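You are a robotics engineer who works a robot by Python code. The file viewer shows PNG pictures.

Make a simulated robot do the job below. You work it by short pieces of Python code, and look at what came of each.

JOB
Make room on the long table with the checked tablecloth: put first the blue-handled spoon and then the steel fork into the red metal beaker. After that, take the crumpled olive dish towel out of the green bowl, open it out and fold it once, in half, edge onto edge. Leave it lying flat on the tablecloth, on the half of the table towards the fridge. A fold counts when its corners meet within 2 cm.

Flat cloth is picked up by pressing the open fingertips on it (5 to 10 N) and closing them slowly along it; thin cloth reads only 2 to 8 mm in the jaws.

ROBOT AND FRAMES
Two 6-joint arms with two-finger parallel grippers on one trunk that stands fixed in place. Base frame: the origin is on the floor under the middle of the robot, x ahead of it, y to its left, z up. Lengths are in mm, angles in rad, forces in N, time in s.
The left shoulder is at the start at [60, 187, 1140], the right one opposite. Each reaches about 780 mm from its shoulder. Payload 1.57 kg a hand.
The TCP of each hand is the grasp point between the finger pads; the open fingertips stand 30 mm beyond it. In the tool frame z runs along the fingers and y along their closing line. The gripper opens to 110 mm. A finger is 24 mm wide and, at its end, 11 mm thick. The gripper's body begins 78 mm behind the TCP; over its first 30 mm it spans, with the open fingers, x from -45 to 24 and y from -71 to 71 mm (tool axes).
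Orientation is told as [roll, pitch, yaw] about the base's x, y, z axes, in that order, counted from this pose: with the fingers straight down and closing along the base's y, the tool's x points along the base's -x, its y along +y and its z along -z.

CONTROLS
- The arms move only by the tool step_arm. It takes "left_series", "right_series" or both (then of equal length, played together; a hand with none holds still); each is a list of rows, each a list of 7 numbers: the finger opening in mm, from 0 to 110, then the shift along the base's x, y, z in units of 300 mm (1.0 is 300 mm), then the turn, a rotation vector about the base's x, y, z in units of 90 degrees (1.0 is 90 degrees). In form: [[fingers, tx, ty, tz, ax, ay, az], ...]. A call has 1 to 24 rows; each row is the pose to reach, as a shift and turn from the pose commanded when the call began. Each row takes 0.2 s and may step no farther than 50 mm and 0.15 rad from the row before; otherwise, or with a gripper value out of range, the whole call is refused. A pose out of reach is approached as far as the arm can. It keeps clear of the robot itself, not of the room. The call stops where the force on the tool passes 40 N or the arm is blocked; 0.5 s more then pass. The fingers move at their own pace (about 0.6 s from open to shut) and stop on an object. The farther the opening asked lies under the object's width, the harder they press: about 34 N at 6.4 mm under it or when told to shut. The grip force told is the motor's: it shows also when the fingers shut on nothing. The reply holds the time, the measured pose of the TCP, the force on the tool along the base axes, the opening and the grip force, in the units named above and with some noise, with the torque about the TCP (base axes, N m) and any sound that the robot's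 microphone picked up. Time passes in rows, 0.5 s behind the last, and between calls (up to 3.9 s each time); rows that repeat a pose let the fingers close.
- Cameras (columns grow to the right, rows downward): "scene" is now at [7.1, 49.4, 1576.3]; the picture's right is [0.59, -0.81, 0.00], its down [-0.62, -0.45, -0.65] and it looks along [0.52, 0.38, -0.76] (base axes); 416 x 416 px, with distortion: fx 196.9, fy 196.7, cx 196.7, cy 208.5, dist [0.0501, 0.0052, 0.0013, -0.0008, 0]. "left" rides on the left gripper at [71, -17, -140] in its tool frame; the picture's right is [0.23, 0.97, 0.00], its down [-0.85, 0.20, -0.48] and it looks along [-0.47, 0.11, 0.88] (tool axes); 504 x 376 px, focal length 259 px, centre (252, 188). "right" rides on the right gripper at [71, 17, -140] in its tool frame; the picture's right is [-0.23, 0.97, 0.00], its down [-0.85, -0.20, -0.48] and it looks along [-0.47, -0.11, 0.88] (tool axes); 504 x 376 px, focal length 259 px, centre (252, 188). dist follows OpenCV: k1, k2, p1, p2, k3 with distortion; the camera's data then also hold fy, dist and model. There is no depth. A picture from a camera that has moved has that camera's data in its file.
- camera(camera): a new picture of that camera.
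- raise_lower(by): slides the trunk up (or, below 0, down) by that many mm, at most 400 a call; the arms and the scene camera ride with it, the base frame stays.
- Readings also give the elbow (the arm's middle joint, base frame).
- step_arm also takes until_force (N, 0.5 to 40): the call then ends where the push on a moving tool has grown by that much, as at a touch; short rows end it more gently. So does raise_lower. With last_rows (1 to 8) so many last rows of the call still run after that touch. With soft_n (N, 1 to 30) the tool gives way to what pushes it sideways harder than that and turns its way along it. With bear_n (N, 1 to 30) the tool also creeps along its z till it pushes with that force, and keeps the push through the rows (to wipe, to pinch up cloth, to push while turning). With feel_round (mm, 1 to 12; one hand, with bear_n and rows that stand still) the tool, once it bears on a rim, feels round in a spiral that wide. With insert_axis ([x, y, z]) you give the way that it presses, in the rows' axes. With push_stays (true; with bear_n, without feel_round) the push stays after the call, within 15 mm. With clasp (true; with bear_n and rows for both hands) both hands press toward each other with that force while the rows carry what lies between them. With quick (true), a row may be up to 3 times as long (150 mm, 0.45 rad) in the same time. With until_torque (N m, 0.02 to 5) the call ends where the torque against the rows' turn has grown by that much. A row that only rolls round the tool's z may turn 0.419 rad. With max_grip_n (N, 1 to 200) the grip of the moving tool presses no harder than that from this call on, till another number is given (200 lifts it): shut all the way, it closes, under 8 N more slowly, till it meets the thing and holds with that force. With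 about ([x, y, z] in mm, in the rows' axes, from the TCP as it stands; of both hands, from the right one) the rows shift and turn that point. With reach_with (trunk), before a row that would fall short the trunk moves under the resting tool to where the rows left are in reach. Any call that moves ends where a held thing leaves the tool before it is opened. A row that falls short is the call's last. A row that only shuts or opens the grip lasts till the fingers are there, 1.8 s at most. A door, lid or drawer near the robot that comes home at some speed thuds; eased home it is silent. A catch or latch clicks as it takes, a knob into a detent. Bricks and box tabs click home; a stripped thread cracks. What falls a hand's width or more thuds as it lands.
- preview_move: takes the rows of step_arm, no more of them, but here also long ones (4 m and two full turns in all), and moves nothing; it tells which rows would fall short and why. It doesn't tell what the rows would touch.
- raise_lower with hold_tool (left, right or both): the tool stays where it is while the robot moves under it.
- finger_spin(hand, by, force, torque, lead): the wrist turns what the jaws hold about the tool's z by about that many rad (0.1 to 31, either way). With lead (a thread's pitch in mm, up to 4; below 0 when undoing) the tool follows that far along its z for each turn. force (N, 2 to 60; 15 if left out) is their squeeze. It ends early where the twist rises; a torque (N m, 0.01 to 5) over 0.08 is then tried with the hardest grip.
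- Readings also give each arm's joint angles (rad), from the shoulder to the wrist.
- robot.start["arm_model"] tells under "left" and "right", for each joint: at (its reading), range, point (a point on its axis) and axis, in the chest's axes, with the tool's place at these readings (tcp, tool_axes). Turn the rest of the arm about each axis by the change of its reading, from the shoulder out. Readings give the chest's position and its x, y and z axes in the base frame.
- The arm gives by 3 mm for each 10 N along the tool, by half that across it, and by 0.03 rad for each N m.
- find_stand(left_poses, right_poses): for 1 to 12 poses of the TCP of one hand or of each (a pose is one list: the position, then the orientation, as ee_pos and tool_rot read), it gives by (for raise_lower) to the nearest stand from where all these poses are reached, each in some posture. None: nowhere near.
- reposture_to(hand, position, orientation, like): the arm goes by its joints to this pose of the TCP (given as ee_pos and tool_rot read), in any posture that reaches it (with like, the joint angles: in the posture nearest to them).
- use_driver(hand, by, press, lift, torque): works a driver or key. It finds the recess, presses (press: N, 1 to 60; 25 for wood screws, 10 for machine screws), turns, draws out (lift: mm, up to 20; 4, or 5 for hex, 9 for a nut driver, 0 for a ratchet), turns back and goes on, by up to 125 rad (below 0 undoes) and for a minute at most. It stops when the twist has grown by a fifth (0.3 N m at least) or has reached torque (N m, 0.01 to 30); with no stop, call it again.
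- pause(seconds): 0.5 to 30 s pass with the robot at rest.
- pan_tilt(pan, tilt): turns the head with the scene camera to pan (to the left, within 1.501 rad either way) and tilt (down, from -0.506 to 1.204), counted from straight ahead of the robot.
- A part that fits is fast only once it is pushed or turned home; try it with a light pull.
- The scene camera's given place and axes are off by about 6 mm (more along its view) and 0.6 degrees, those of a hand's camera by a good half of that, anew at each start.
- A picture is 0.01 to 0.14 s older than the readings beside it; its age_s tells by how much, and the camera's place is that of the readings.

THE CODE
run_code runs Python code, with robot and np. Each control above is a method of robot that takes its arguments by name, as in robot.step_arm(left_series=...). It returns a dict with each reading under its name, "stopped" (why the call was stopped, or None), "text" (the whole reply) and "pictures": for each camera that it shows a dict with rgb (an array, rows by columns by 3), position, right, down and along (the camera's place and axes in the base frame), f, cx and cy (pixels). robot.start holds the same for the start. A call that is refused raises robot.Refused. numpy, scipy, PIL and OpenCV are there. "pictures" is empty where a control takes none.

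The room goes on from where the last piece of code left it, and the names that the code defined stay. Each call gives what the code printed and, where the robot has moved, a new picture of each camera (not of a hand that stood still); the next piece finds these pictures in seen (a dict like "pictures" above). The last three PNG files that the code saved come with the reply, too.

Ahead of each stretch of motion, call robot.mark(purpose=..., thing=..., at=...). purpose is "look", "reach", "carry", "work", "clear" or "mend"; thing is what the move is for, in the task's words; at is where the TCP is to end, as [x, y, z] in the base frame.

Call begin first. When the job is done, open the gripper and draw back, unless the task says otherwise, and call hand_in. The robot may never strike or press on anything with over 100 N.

Request:
begin()

```text
The code runs in /workdir/runs/start0.
time: 0.0
left_ee_pos: [350.2, 416.9, 1245.0]
left_tool_rot: [-0.002, 0.002, 0.0]
left_wrist_force: [-0.4, -0.6, -0.1]
left_torque: [0.02, 0.02, 0.05]
left_finger_gap: 110.0
left_finger_force: 0.0
left_joint angles: [0.665, 0.36, 0.0, 0.965, 0.0, 1.817, -0.665]
left_elbow: [162.7, 268.5, 1395.4]
right_ee_pos: [405.2, 5.6, 1246.0]
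right_tool_rot: [-0.002, 0.003, 0.0]
right_wrist_force: [0.1, -0.1, 0.5]
right_torque: [-0.02, -0.01, -0.02]
right_finger_gap: 110.1
right_finger_force: 0.1
right_joint angles: [-0.504, 0.522, 0.0, 0.691, 0.0, 1.929, 0.504]
right_elbow: [210.3, -104.1, 1371.1]
trunk travel left (down, up): [-668.0, 322.0]
chest position: [0.6, 1.4, 1139.5]
chest axes: [[1.0, 0.0002, -0.001], [-0.0002, 1.0, -0.0012], [0.001, 0.0012, 1.0]]
head pan, tilt: [0.628, 0.867]
at 0 s; pictures: scene, right, left
```

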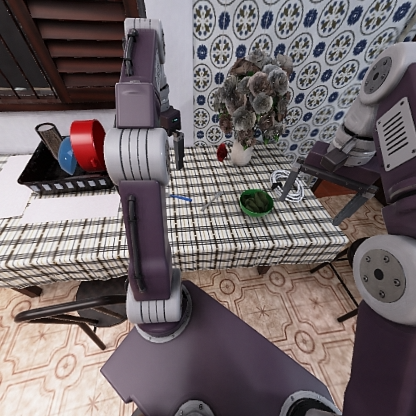

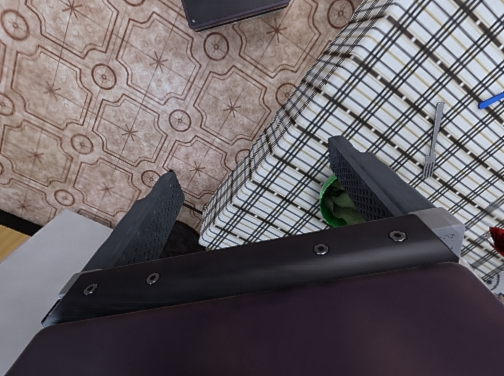

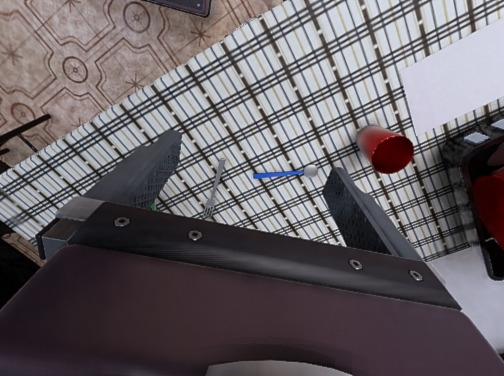

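```python
import numpy as np, cv2, json
from PIL import Image
s=robot.start
print(s.keys())
for k,v in s['pictures'].items():
    print(k,{a:(b if a!='rgb' else b.shape) for a,b in v.items()})
print(s['arm_model'])
def save(im,name,sc=2,crop=None):
    a=im['rgb'] if isinstance(im,dict) else im
    if crop: a=a[crop[1]:crop[3],crop[0]:crop[2]]
    a=cv2.resize(np.ascontiguousarray(a),None,fx=sc,fy=sc,interpolation=cv2.INTER_CUBIC)
    Image.fromarray(a).save(name)
save(s['pictures']['scene'],'a.png',3)
save(s['pictures']['left'],'b.png',2.5)
save(s['pictures']['right'],'c.png',2.5)
```

```text
dict_keys(['stopped', 'text', 'time', 'left_ee_pos', 'left_tool_rot', 'left_wrist_force', 'left_torque', 'left_finger_gap', 'left_finger_force', 'left_joint angles', 'left_elbow', 'right_ee_pos', 'right_tool_rot', 'right_wrist_force', 'right_torque', 'right_finger_gap', 'right_finger_force', 'right_joint angles', 'right_elbow', 'trunk travel left (down, up)', 'chest position', 'chest axes', 'head pan, tilt', 'pictures', 'arm_model'])
scene {'position': array([   7.1,   49.4, 1576.3]), 'right': array([ 5.874e-01, -8.093e-01,  3.000e-04]), 'down': array([-0.6183, -0.4491, -0.645 ]), 'along': array([ 0.5222,  0.3786, -0.7642]), 'f': 196.9, 'cx': 196.7, 'cy': 208.5, 'fy': 196.7, 'dist': array([ 0.0501,  0.0052,  0.0013, -0.0008,  0.    ]), 'model': 'radial', 'age_s': 0.019, 'rgb': (416, 416, 3)}
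right {'position': array([ 334.7,   21.7, 1387.5]), 'right': array([ 0.2264,  0.974 , -0.0011]), 'down': array([ 0.8555, -0.1984,  0.4783]), 'along': array([ 0.4656, -0.1092, -0.8782]), 'f': 259.0, 'cx': 252.0, 'cy': 188.0, 'age_s': 0.026, 'rgb': (376, 504, 3)}
left {'position': array([ 279.5,  396.7, 1386. ]), 'right': array([-2.267e-01,  9.740e-01, -8.000e-04]), 'down': array([0.8558, 0.1996, 0.4772]), 'along': array([ 0.465 ,  0.1074, -0.8787]), 'f': 259.0, 'cx': 252.0, 'cy': 188.0, 'age_s': 0.016, 'rgb': (376, 504, 3)}
{'left': {'at': [0.66514, 0.35901, 0.0, 0.96534, -0.00017, 1.81706, -0.6648], 'range': [[-2.25147, 2.25147], [-0.31416, 2.70526], [0.0, 0.0], [0.03491, 2.56563], [-2.86234, 2.86234], [-0.95993, 2.00713], [-3.00197, 3.00197]], 'point': [[58.9, 186.2, -99.4], [58.8, 186.0, 0.6], [82.5, 204.5, 80.9], [162.2, 267.0, 256.5], [217.1, 310.0, 308.6], [347.4, 412.3, 350.6], [347.5, 412.4, 280.6]], 'axis': [[-0.001, -0.0012, 1.0], [-0.6172, 0.7868, 0.0003], [0.0, 0.0, 0.0], [-0.6172, 0.7868, 0.0003], [-0.7628, -0.5983, -0.2454], [-0.6172, 0.7868, 0.0004], [-0.0011, -0.0014, 1.0]], 'slides': [False, False, False, False, False, False, False], 'tcp': [347.7, 412.6, 107.6], 'tool_axes': [[-1.0, -0.0004, -0.0011], [-0.0004, 1.0, 0.0014], [0.0011, 0.0014, -1.0]]}, 'right': {'at': [-0.50492, 0.52168, 0.0, 0.69098, 0.0, 1.92894, 0.50492], 'range': [[-2.25147, 2.25147], [-0.31416, 2.70526], [0.0, 0.0], [0.03491, 2.56563], [-2.86234, 2.86234], [-0.95993, 2.00713], [-3.00197, 3.00197]], 'point': [[58.9, -188.6, -99.8], [58.8, -188.7, 0.2], [96.2, -168.1, 74.5], [208.6, -106.1, 231.5], [264.2, -75.4, 291.0], [404.2, 2.0, 351.1], [404.2, 2.1, 281.1]], 'axis': [[0.001, 0.0012, -1.0], [-0.4838, 0.8752, 0.0005], [0.0, 0.0, 0.0], [-0.4838, 0.8752, 0.0005], [0.8193, 0.4527, 0.3519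], [-0.4838, 0.8752, 0.0005], [0.001, 0.0011, -1.0]], 'slides': [False, False, False, False, False, False, False], 'tcp': [404.4, 2.3, 108.1], 'tool_axes': [[-1.0, -0.0001, -0.001], [-0.0001, 1.0, 0.0011], [0.001, 0.0011, -1.0]]}}
at 0 s; pictures: a.png, b.png, c.png
```

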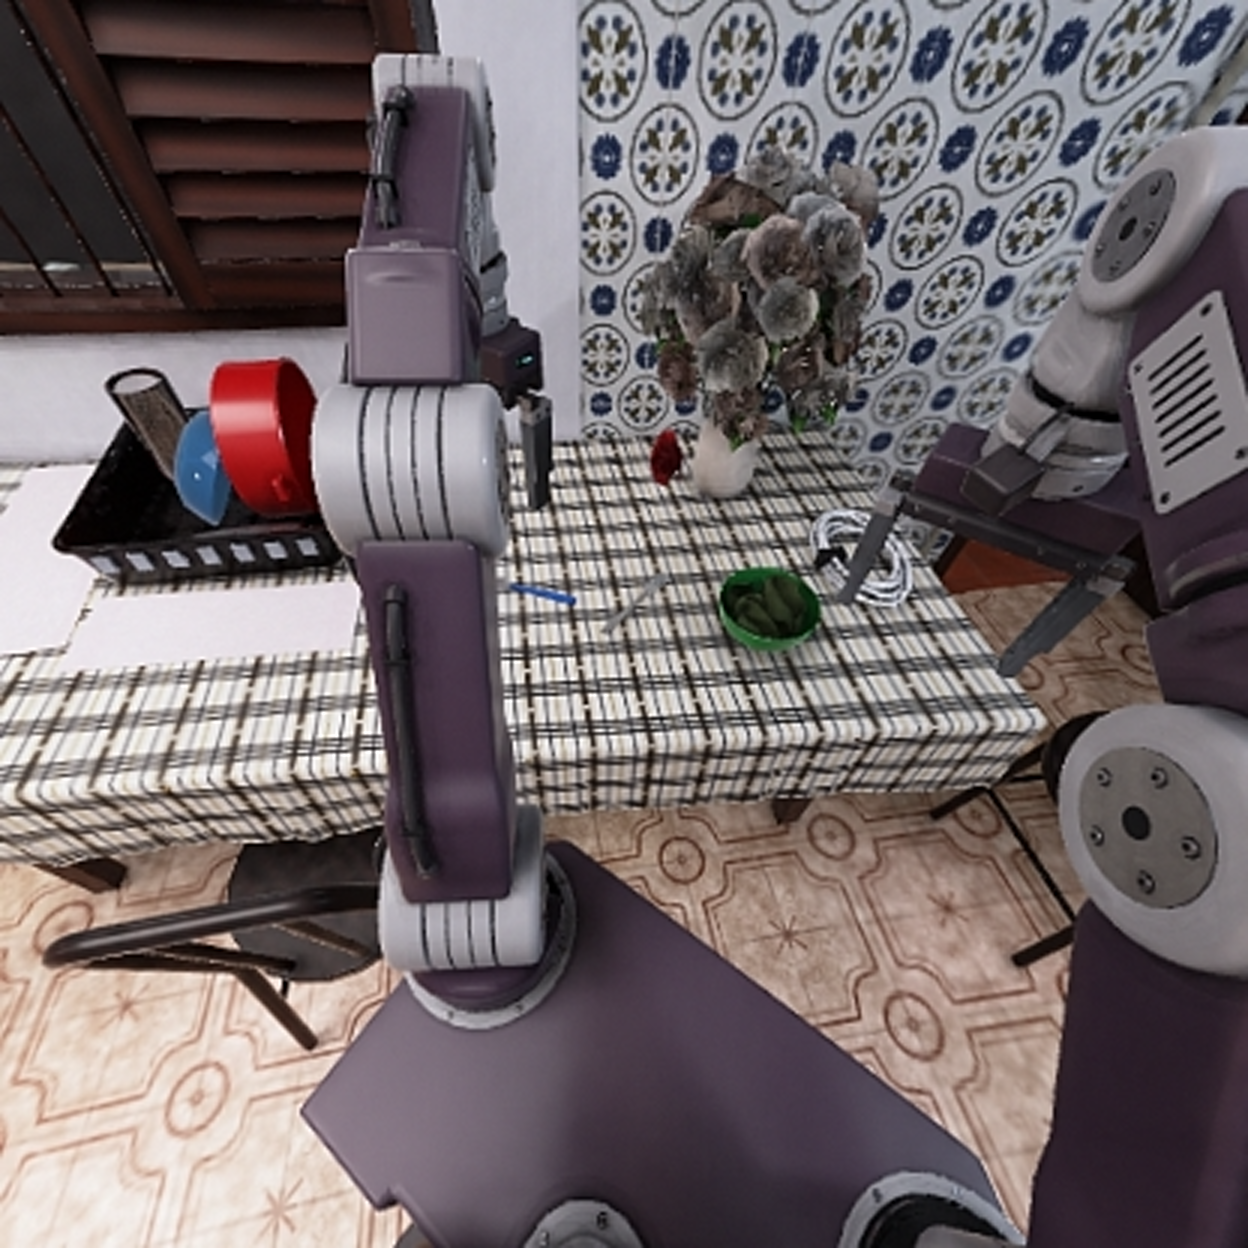

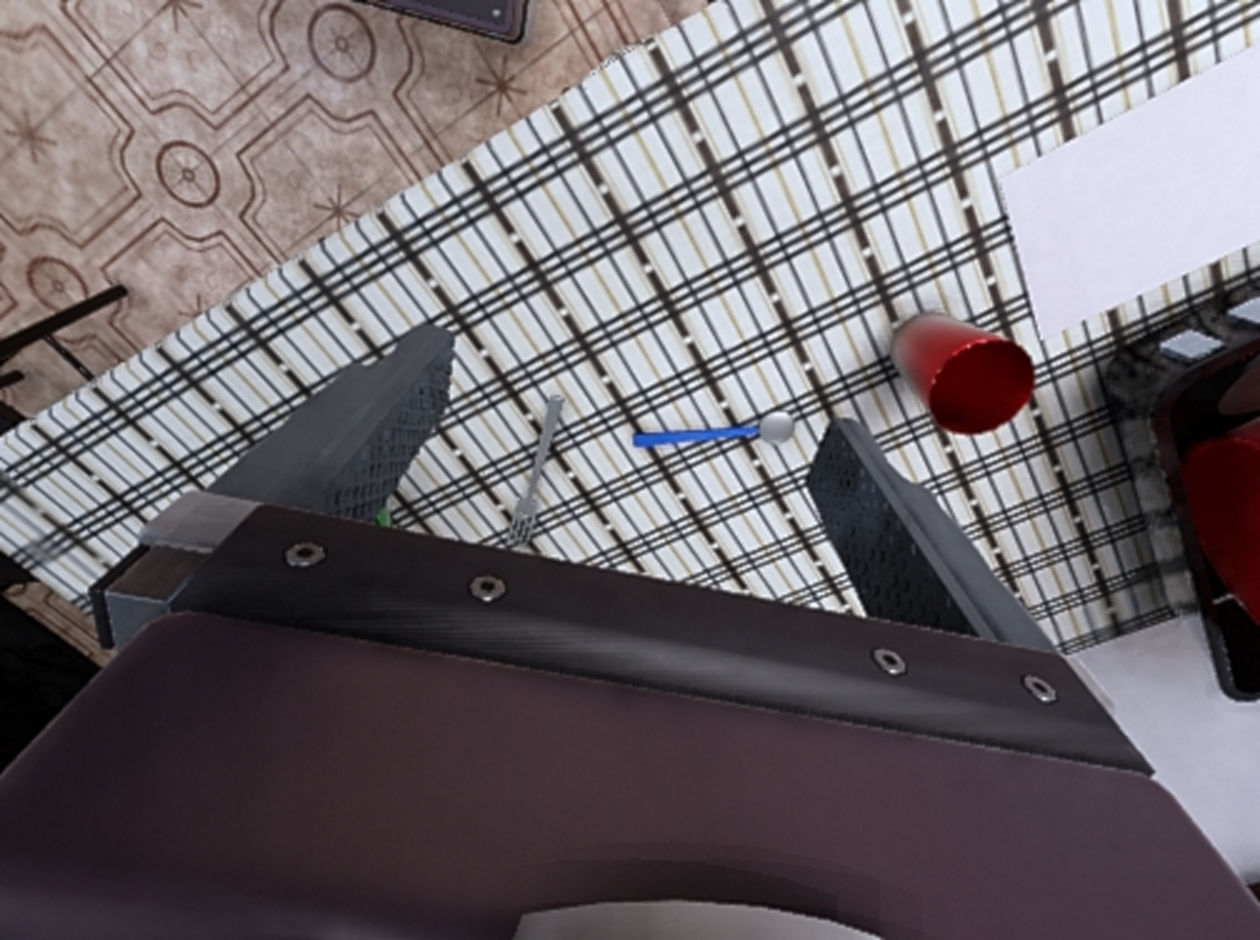

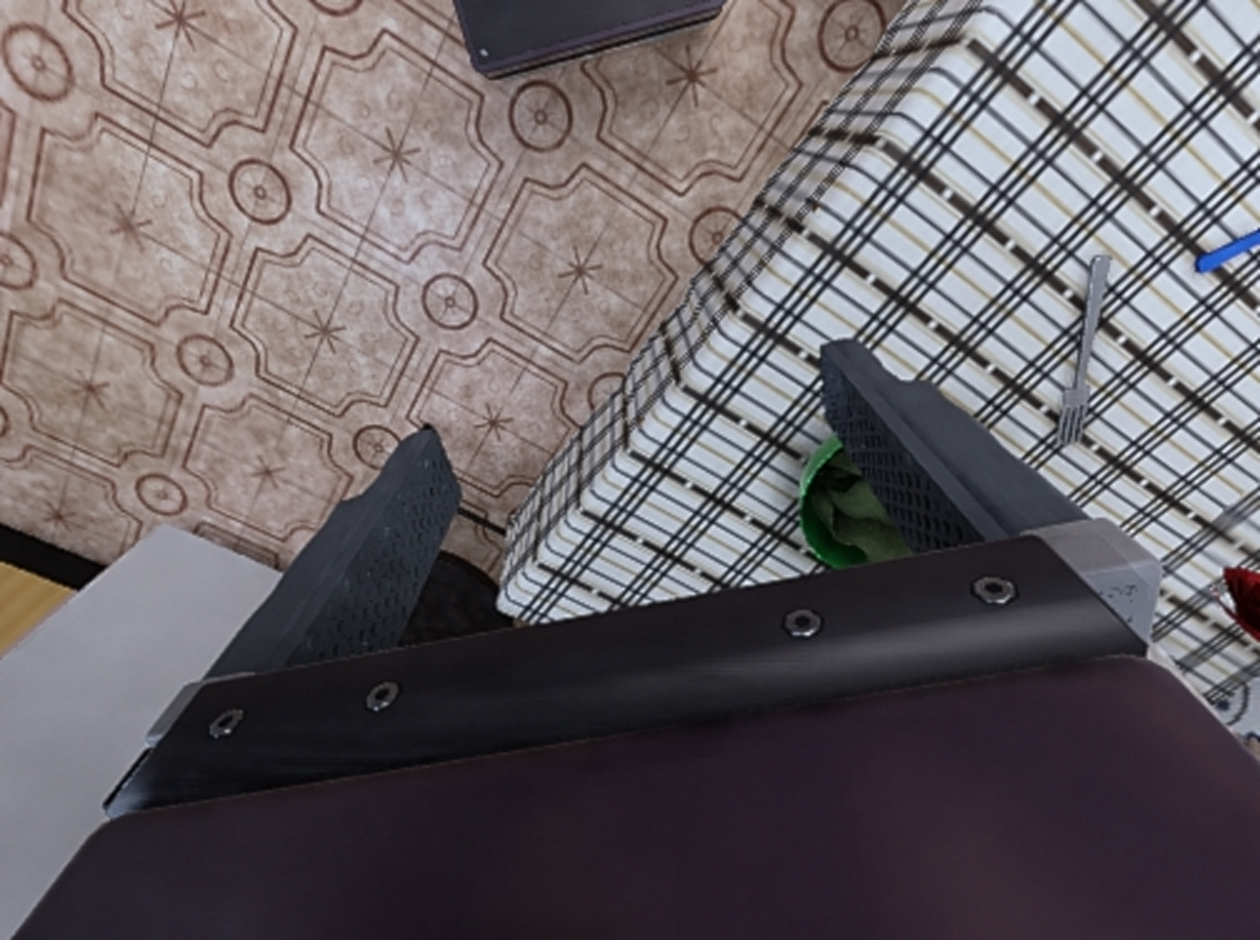

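```python
from scipy.spatial.transform import Rotation as Rot
def ray(c,u,v):
    if 'dist' in c and c['dist'] is not None:
        K=np.array([[c['f'],0,c['cx']],[0,c.get('fy',c['f']),c['cy']],[0,0,1]])
        x,y=cv2.undistortPoints(np.array([[[u,v]]],float),K,np.array(c['dist'],float))[0,0]
    else:
        x=(u-c['cx'])/c['f'];y=(v-c['cy'])/c['f']
    d=np.array(c['along'])+x*np.array(c['right'])+y*np.array(c['down'])
    return np.array(c['position'],float),d/np.linalg.norm(d)
def onz(c,u,v,z):
    o,d=ray(c,u,v);return o+d*(z-o[2])/d[2]
def proj(c,P):
    P=np.atleast_2d(np.array(P,float))-np.array(c['position'])
    X=P@np.array(c['right']);Y=P@np.array(c['down']);Z=P@np.array(c['along'])
    x=X/Z;y=Y/Z
    if 'dist' in c and c['dist'] is not None:
        k1,k2,p1,p2,k3=c['dist'];r2=x*x+y*y;k=1+k1*r2+k2*r2**2+k3*r2**3
        x,y=x*k+2*p1*x*y+p2*(r2+2*x*x),y*k+p1*(r2+2*y*y)+2*p2*x*y
    return np.stack([c['f']*x+c['cx'],c.get('fy',c['f'])*y+c['cy']],-1)
def tri(*obs):
    A=np.zeros((3,3));b=np.zeros(3);rs=[]
    for c,u,v in obs:
        o,d=ray(c,u,v);M=np.eye(3)-np.outer(d,d);A+=M;b+=M@o;rs.append((o,M))
    P=np.linalg.solve(A,b)
    return P.round(1),[round(float(np.linalg.norm(M@(P-o))),1) for o,M in rs]
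def px(u,v,sc,x0=0,y0=0): return (u+.5)/sc-.5+x0,(v+.5)/sc-.5+y0
S0,L0,R0=[s['pictures'][k] for k in('scene','left','right')]
print('fork handle end',tri((S0,*px(606,632,3)),(L0,*px(555,397,2.5)),(R0,*px(1100,257,2.5))))
print('fork tines',tri((S0,*px(664,577,3)),(L0,*px(517,545,2.5)),(R0,*px(1066,444,2.5))))
print('spoon handle end',tri((S0,*px(575,601,3)),(L0,*px(635,441,2.5)),(R0,*px(1198,266,2.5))))
def ortho(c,z,x0,x1,y0,y1,sc=1.0,grid=50):
    # top view: up = +x, left = +y
    W=int((y1-y0)*sc);H=int((x1-x0)*sc)
    jj,ii=np.meshgrid(np.arange(W),np.arange(H))
    P=np.stack([x1-ii/sc,y1-jj/sc,np.full(ii.shape,z,float)],-1).reshape(-1,3)
    uv=proj(c,P).reshape(H,W,2).astype(np.float32)
    im=cv2.remap(c['rgb'],uv[...,0],uv[...,1],cv2.INTER_CUBIC)
    Z=((P-np.array(c['position']))@np.array(c['along'])).reshape(H,W)
    im[Z<=0]=0
    if grid:
        for x in range(int(np.ceil(x0/grid))*grid,int(x1)+1,grid):
            i=int((x1-x)*sc);cv2.line(im,(0,i),(8,i),(255,0,0),1);cv2.putText(im,str(x),(10,i+4),0,0.4,(255,0,0),1)
        for y in range(int(np.ceil(y0/grid))*grid,int(y1)+1,grid):
            j=int((y1-y)*sc);cv2.line(im,(j,0),(j,8),(255,0,0),1);cv2.putText(im,str(y),(j-12,20),0,0.4,(255,0,0),1)
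        for x in range(int(np.ceil(x0/grid))*grid,int(x1)+1,grid):
            for y in range(int(np.ceil(y0/grid))*grid,int(y1)+1,grid):
                cv2.circle(im,(int((y1-y)*sc),int((x1-x)*sc)),1,(255,0,0),-1)
    return im
```

```text
fork handle end (array([517.2, 381.8, 833.4]), [8.2, 4.7, 6.5])
fork tines (array([692.5, 373.1, 826.2]), [10.7, 5.0, 8.2])
spoon handle end (array([544.9, 464.8, 830.1]), [9.0, 4.6, 6.3])
at 0 s; pictures: none, as the robot has not moved
```

```python
Image.fromarray(ortho(S0,825,-300,1200,-300,1500,0.7,100)).save('a.png')
robot.mark(purpose='look',thing='fridge',at=[350,417,1245])
r=robot.pan_tilt(pan=-0.9,tilt=0.45)
S1=robot.camera(camera='scene')['pictures']['scene']
save(S1,'b.png',2.5)
print(r['text'])
```

```text
time: 2.0
left_ee_pos: [350.2, 416.7, 1244.7]
left_tool_rot: [-0.002, 0.002, 0.0]
left_wrist_force: [-0.5, 0.3, 0.7]
left_torque: [-0.02, -0.01, 0.02]
left_finger_gap: 110.0
left_finger_force: 0.0
left_joint angles: [0.665, 0.36, 0.0, 0.965, 0.0, 1.817, -0.665]
left_elbow: [162.7, 268.5, 1395.4]
right_ee_pos: [404.9, 5.8, 1246.2]
right_tool_rot: [-0.002, 0.003, 0.0]
right_wrist_force: [-0.2, 1.0, -0.2]
right_torque: [0.04, 0.03, -0.01]
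right_finger_gap: 110.1
right_finger_force: 0.1
right_joint angles: [-0.506, 0.524, 0.0, 0.686, 0.0, 1.934, 0.506]
right_elbow: [208.3, -104.9, 1370.9]
trunk travel left (down, up): [-668.0, 322.0]
chest position: [0.6, 1.4, 1139.5]
chest axes: [[1.0, 0.0, -0.001], [0.0, 1.0, -0.0011], [0.001, 0.0011, 1.0]]
head pan, tilt: [-0.901, 0.452]
at 2 s; pictures: scene, a.png, b.png
```

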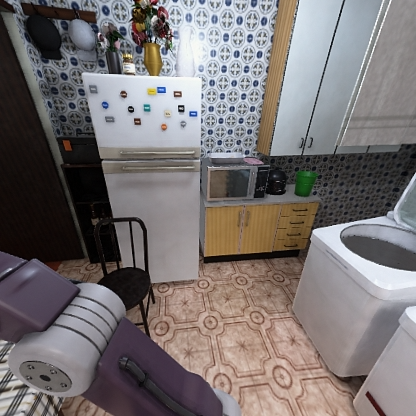

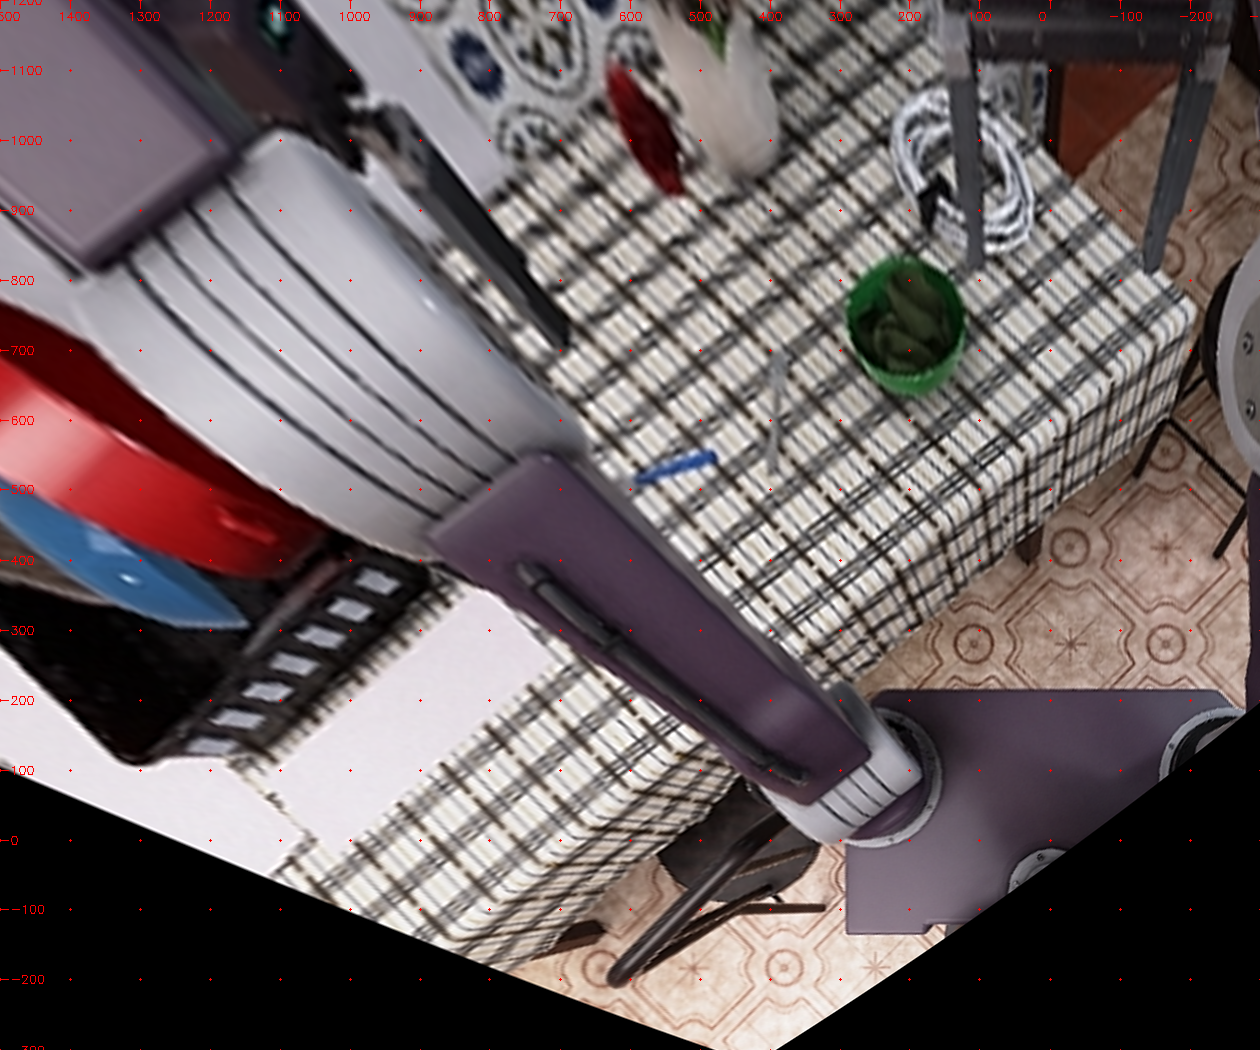

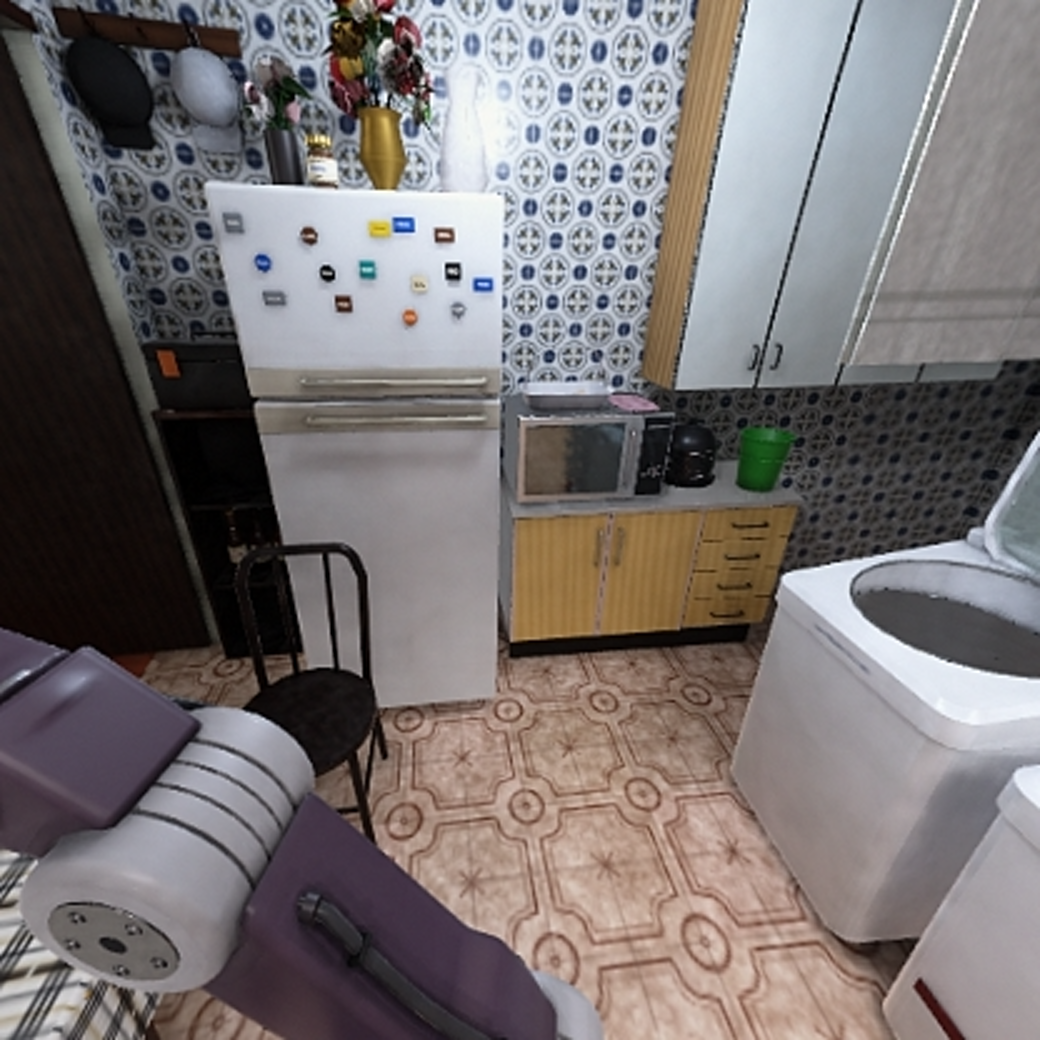

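```python
robot.mark(purpose='look',thing='long table',at=[350,417,1245])
r=robot.pan_tilt(pan=1.4,tilt=0.8)
S2=robot.camera(camera='scene')['pictures']['scene']
save(S2,'b.png',2.5)
Image.fromarray(ortho(S2,825,-1000,1000,0,2200,0.55,100)).save('a.png')
```

```text
at 5 s; pictures: scene, b.png, a.png
```

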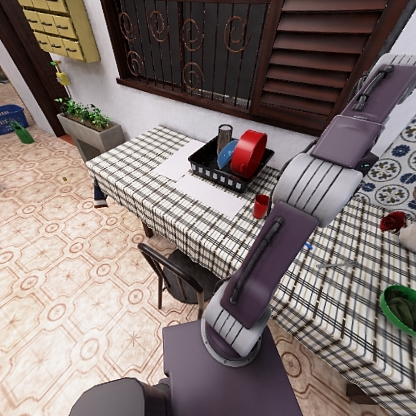

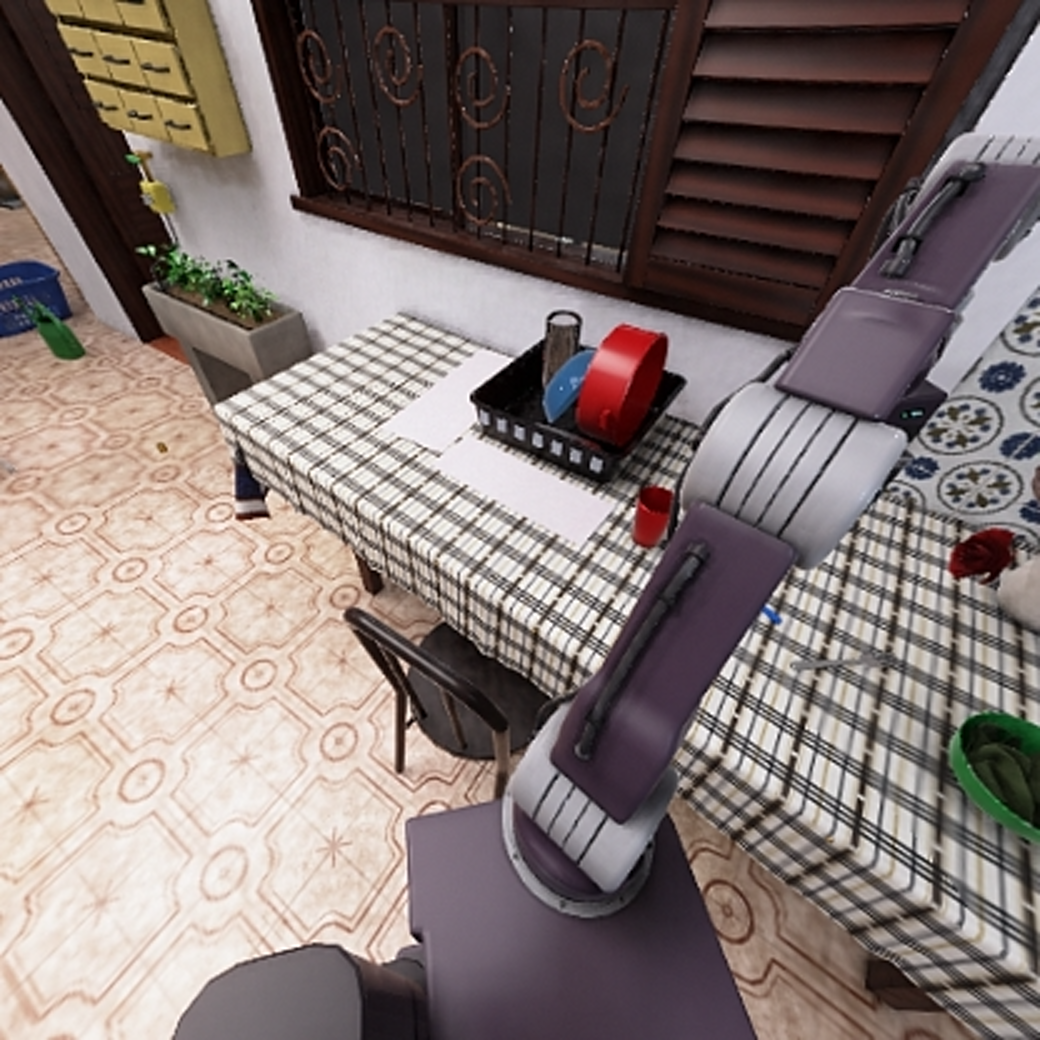

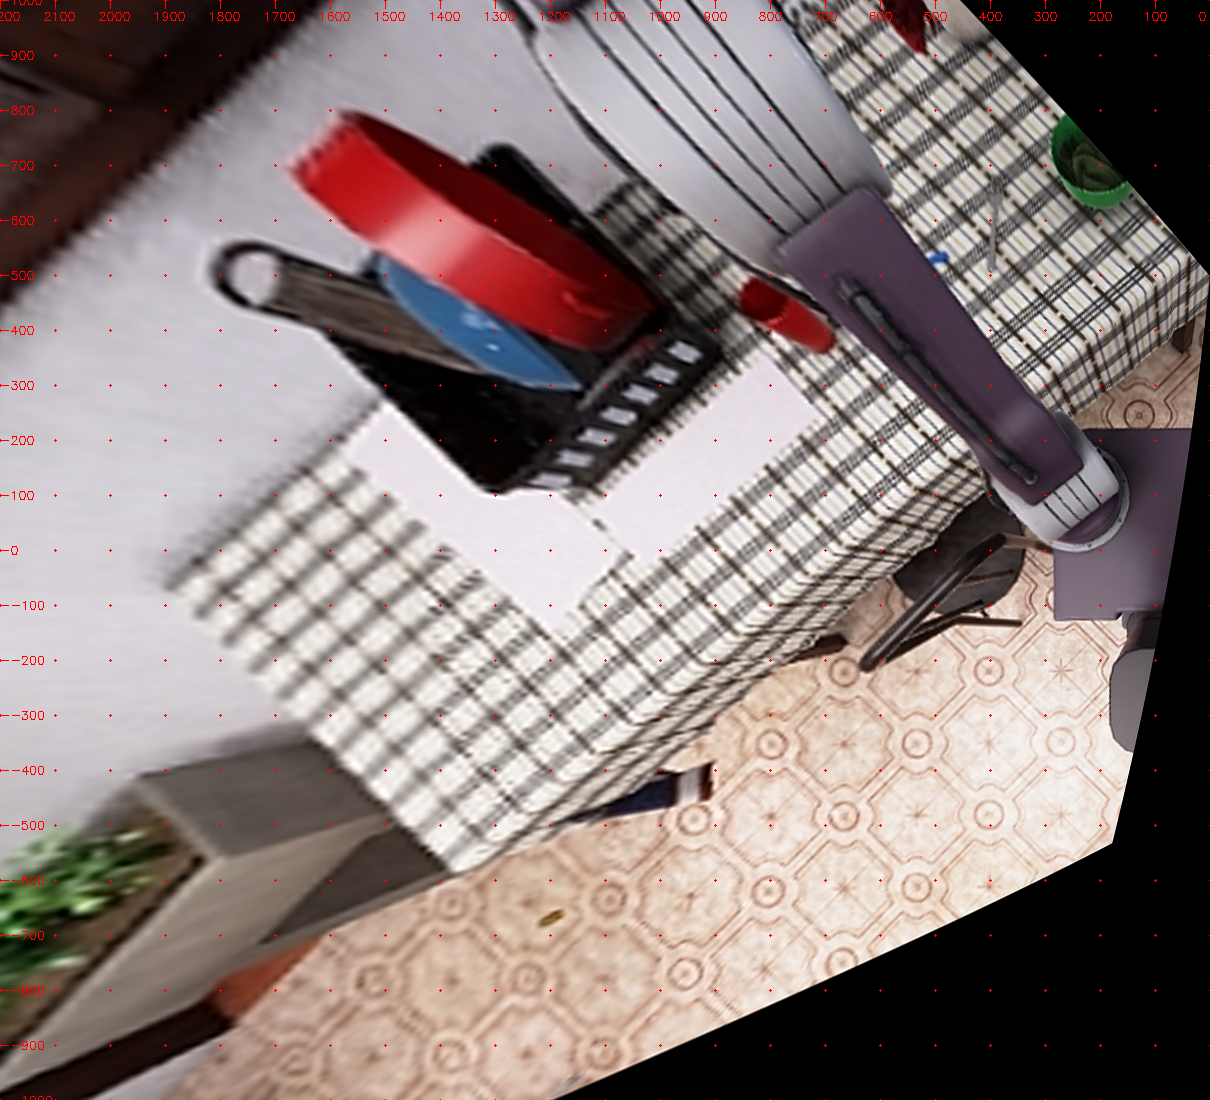

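```python
save(L0,'a.png',6,(190,100,430,230))
save(S2,'b.png',10,(230,170,330,280))
save(S0,'c.png',8,(160,150,320,240))
```

```text
at 5 s; pictures: a.png, b.png, c.png
```

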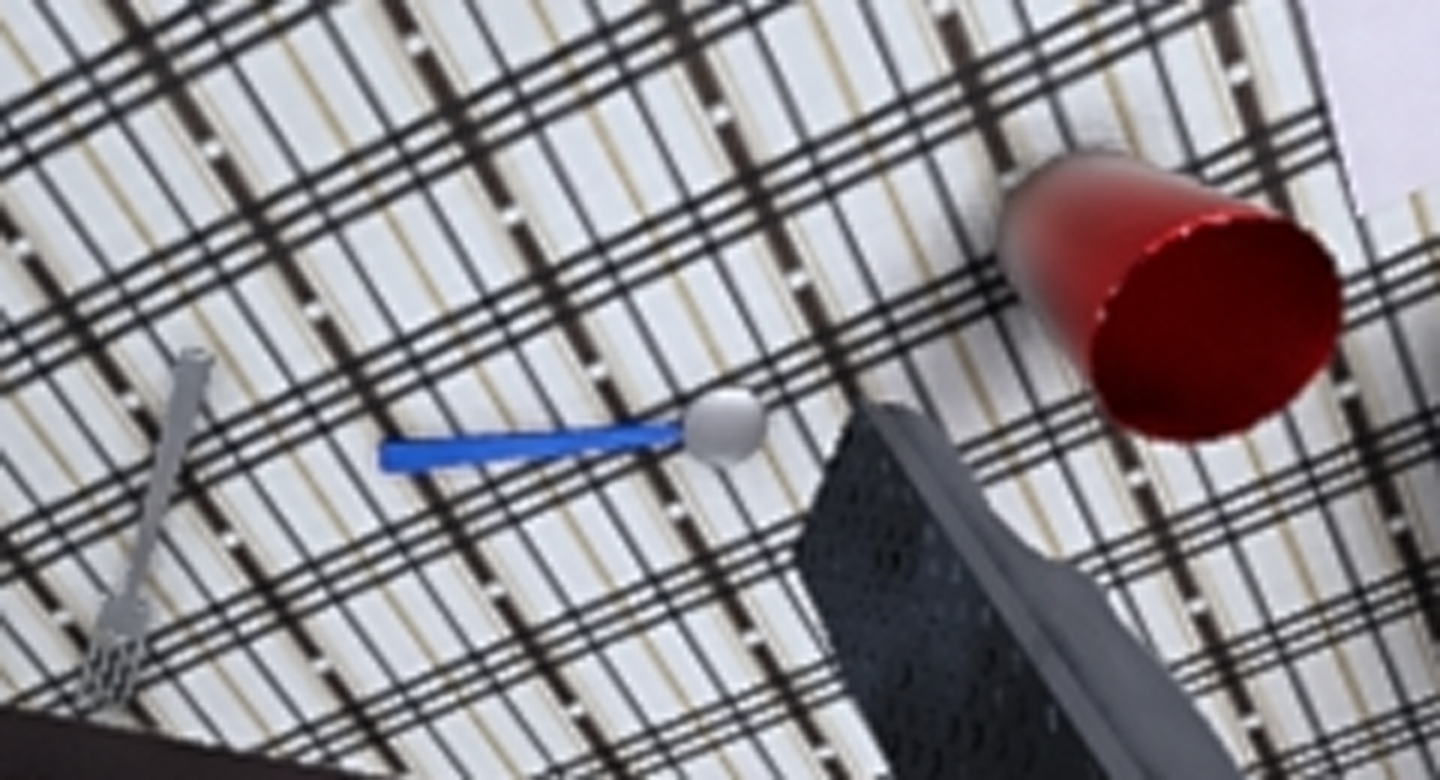

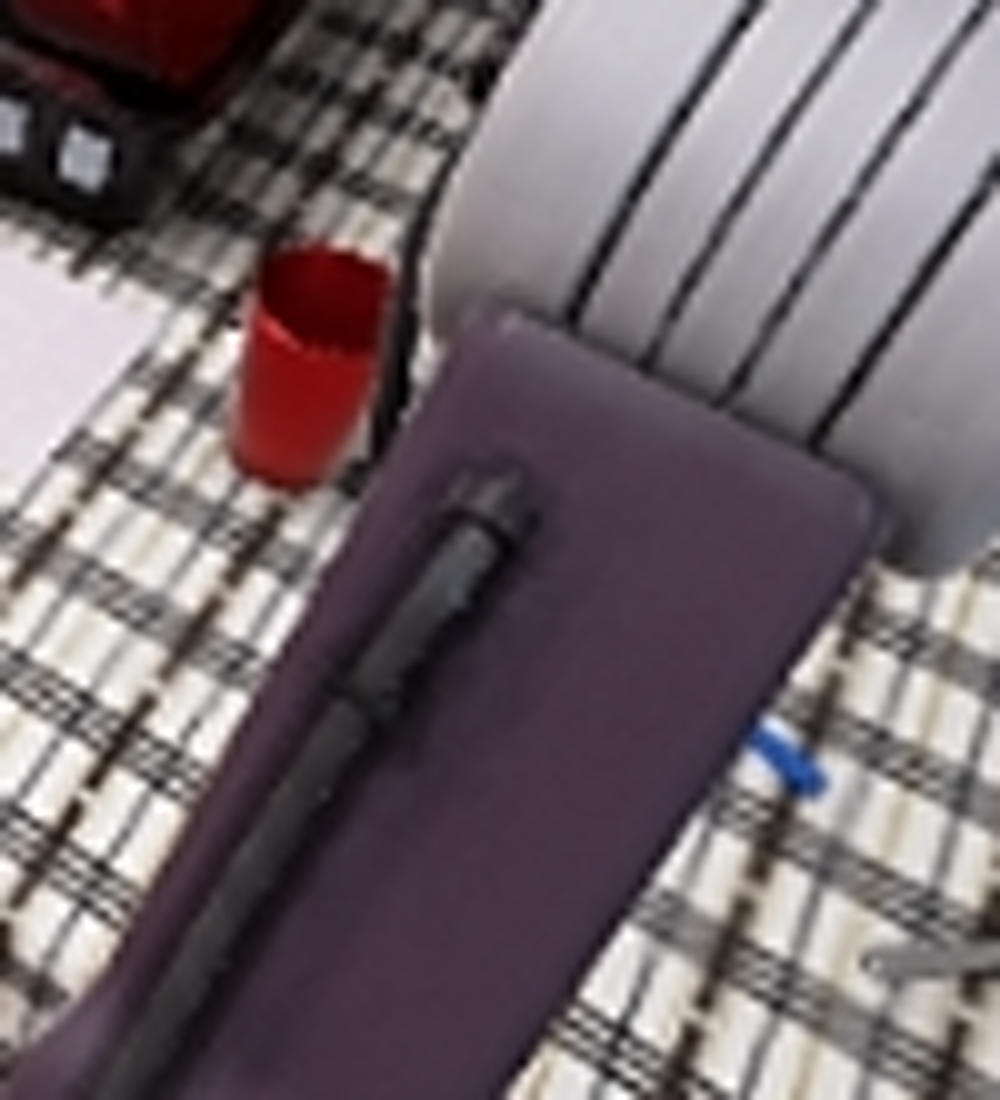

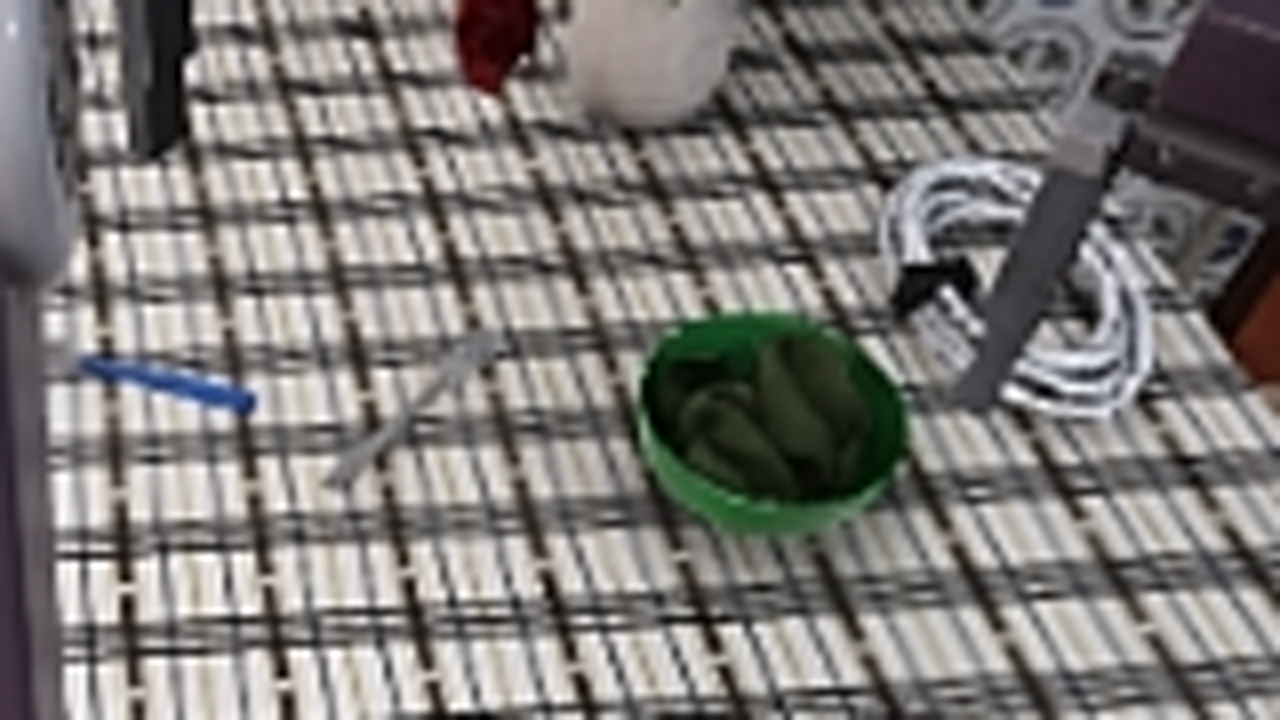

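```python
from scipy.optimize import least_squares
def fitcirc(P):
    P=np.array(P)[:,:2];A=np.c_[2*P,np.ones(len(P))];b=(P**2).sum(1)
    x=np.linalg.lstsq(A,b,rcond=None)[0];r=np.sqrt(x[2]+x[0]**2+x[1]**2)
    return x[:2].round(1),round(r,1),np.round(np.std(np.linalg.norm(P-x[:2],axis=1)),2)
rim=[(1090,350),(1100,314),(1150,252),(1186,231),(1225,217),(1285,217),(1330,255),(1343,305),(1325,365),(1270,420),(1190,443),(1130,425),(1100,392)]
rim=[px(u,v,6,190,100) for u,v in rim]
foot=[px(u,v,6,190,100) for u,v in [(1002,240),(1005,208),(1030,175),(1070,153),(1110,150),(1010,270)]]
for zt in (815,825,835):
    print(zt,'foot',fitcirc([onz(L0,*p,zt) for p in foot]), 'spoon',onz(L0,*px(380,457,6,190,100),zt+5).round(),onz(L0,*px(768,424,6,190,100),zt+5).round(),'fork',onz(L0,*px(196,348,6,190,100),zt+2).round(),onz(L0,*px(103,708,6,190,100),zt+2).round())
for z in (915,925,935,945,955):
    print(z,fitcirc([onz(L0,*p,z) for p in rim]), onz(S2,*px(325,298,10,230,170),z).round())

AM=s['arm_model']
def rv(a,t): return Rot.from_rotvec(np.array(a)*t).as_matrix()
def fk(h,q,chest):
    m=AM[h];R=np.eye(3);t=np.zeros(3);pts=[]
    for i in range(7):
        a=np.array(m['axis'][i]);p=np.array(m['point'][i]);pts.append(R@p+t+chest)
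        n=np.linalg.norm(a)
        if n<.5: continue
        Ri=rv(a/n,q[i]-m['at'][i]);t=t+R@(p-Ri@p);R=R@Ri
    return R@np.array(m['tcp'])+t+chest,R@np.array(m['tool_axes']).T,pts
R_DEF=np.diag([-1.,1,-1])
def rpy2R(r): return Rot.from_euler('xyz',r).as_matrix()@R_DEF
def R2rpy(R): return Rot.from_matrix(R@R_DEF.T).as_euler('xyz')
def ik(h,P,R,chest,q0):
    m=AM[h];idx=[0,1,3,4,5,6];lo=np.array([m['range'][i][0] for i in idx]);hi=np.array([m['range'][i][1] for i in idx])
    def full(x):
        q=np.zeros(7);q[idx]=x;return q
    def f(x):
        p,r,_=fk(h,full(x),chest);return np.r_[p-P,200*Rot.from_matrix(r@R.T).as_rotvec()]
    x0=np.clip(np.array(q0)[idx],lo+1e-3,hi-1e-3)
    o=least_squares(f,x0,bounds=(lo,hi),xtol=1e-5,ftol=1e-6,max_nfev=40)
    return full(o.x),float(np.linalg.norm(o.fun))
ch=np.array(s['chest position'])
for h in('left','right'):
    p,R,pts=fk(h,s[h+'_joint angles'],ch);print(p,R2rpy(R),np.round(pts))
```

```text
815 foot (array([392.9, 694.8]), np.float64(28.3), np.float64(0.36)) spoon [546. 460. 820.] [496. 608. 820.] fork [517. 380. 817.] [695. 369. 817.]
825 foot (array([390.9, 689.5]), np.float64(27.8), np.float64(0.36)) spoon [541. 459. 830.] [492. 604. 830.] fork [513. 380. 827.] [688. 370. 827.]
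835 foot (array([388.9, 684.3]), np.float64(27.3), np.float64(0.35)) spoon [536. 458. 840.] [488. 601. 840.] fork [509. 380. 837.] [681. 370. 837.]
915 (array([396.5, 702.5]), np.float64(39.3), np.float64(0.51)) [394. 727. 915.]
925 (array([394., 696.]), np.float64(38.5), np.float64(0.5)) [387. 718. 925.]
935 (array([391.5, 689.5]), np.float64(37.6), np.float64(0.49)) [381. 708. 935.]
945 (array([389.1, 683. ]), np.float64(36.8), np.float64(0.48)) [374. 699. 945.]
955 (array([386.6, 676.6]), np.float64(35.9), np.float64(0.47)) [367. 689. 955.]
[ 348.49096124  414.03362124 1246.81657101] [ 9.06369336e-04 -7.37245646e-04  1.81958650e-05] [[  60.  188. 1040.]
 [  59.  187. 1140.]
 [  83.  206. 1220.]
 [ 163.  269. 1396.]
 [ 218.  312. 1448.]
 [ 348.  414. 1490.]
 [ 348.  414. 1420.]]
[ 405.1909573     3.39038263 1247.46894177] [ 9.06790234e-04 -6.49691527e-04  9.98099005e-05] [[  60. -187. 1040.]
 [  59. -187. 1140.]
 [  97. -167. 1214.]
 [ 209. -105. 1371.]
 [ 265.  -74. 1430.]
 [ 405.    3. 1490.]
 [ 405.    3. 1420.]]
at 5 s; pictures: none, as the robot has not moved
```

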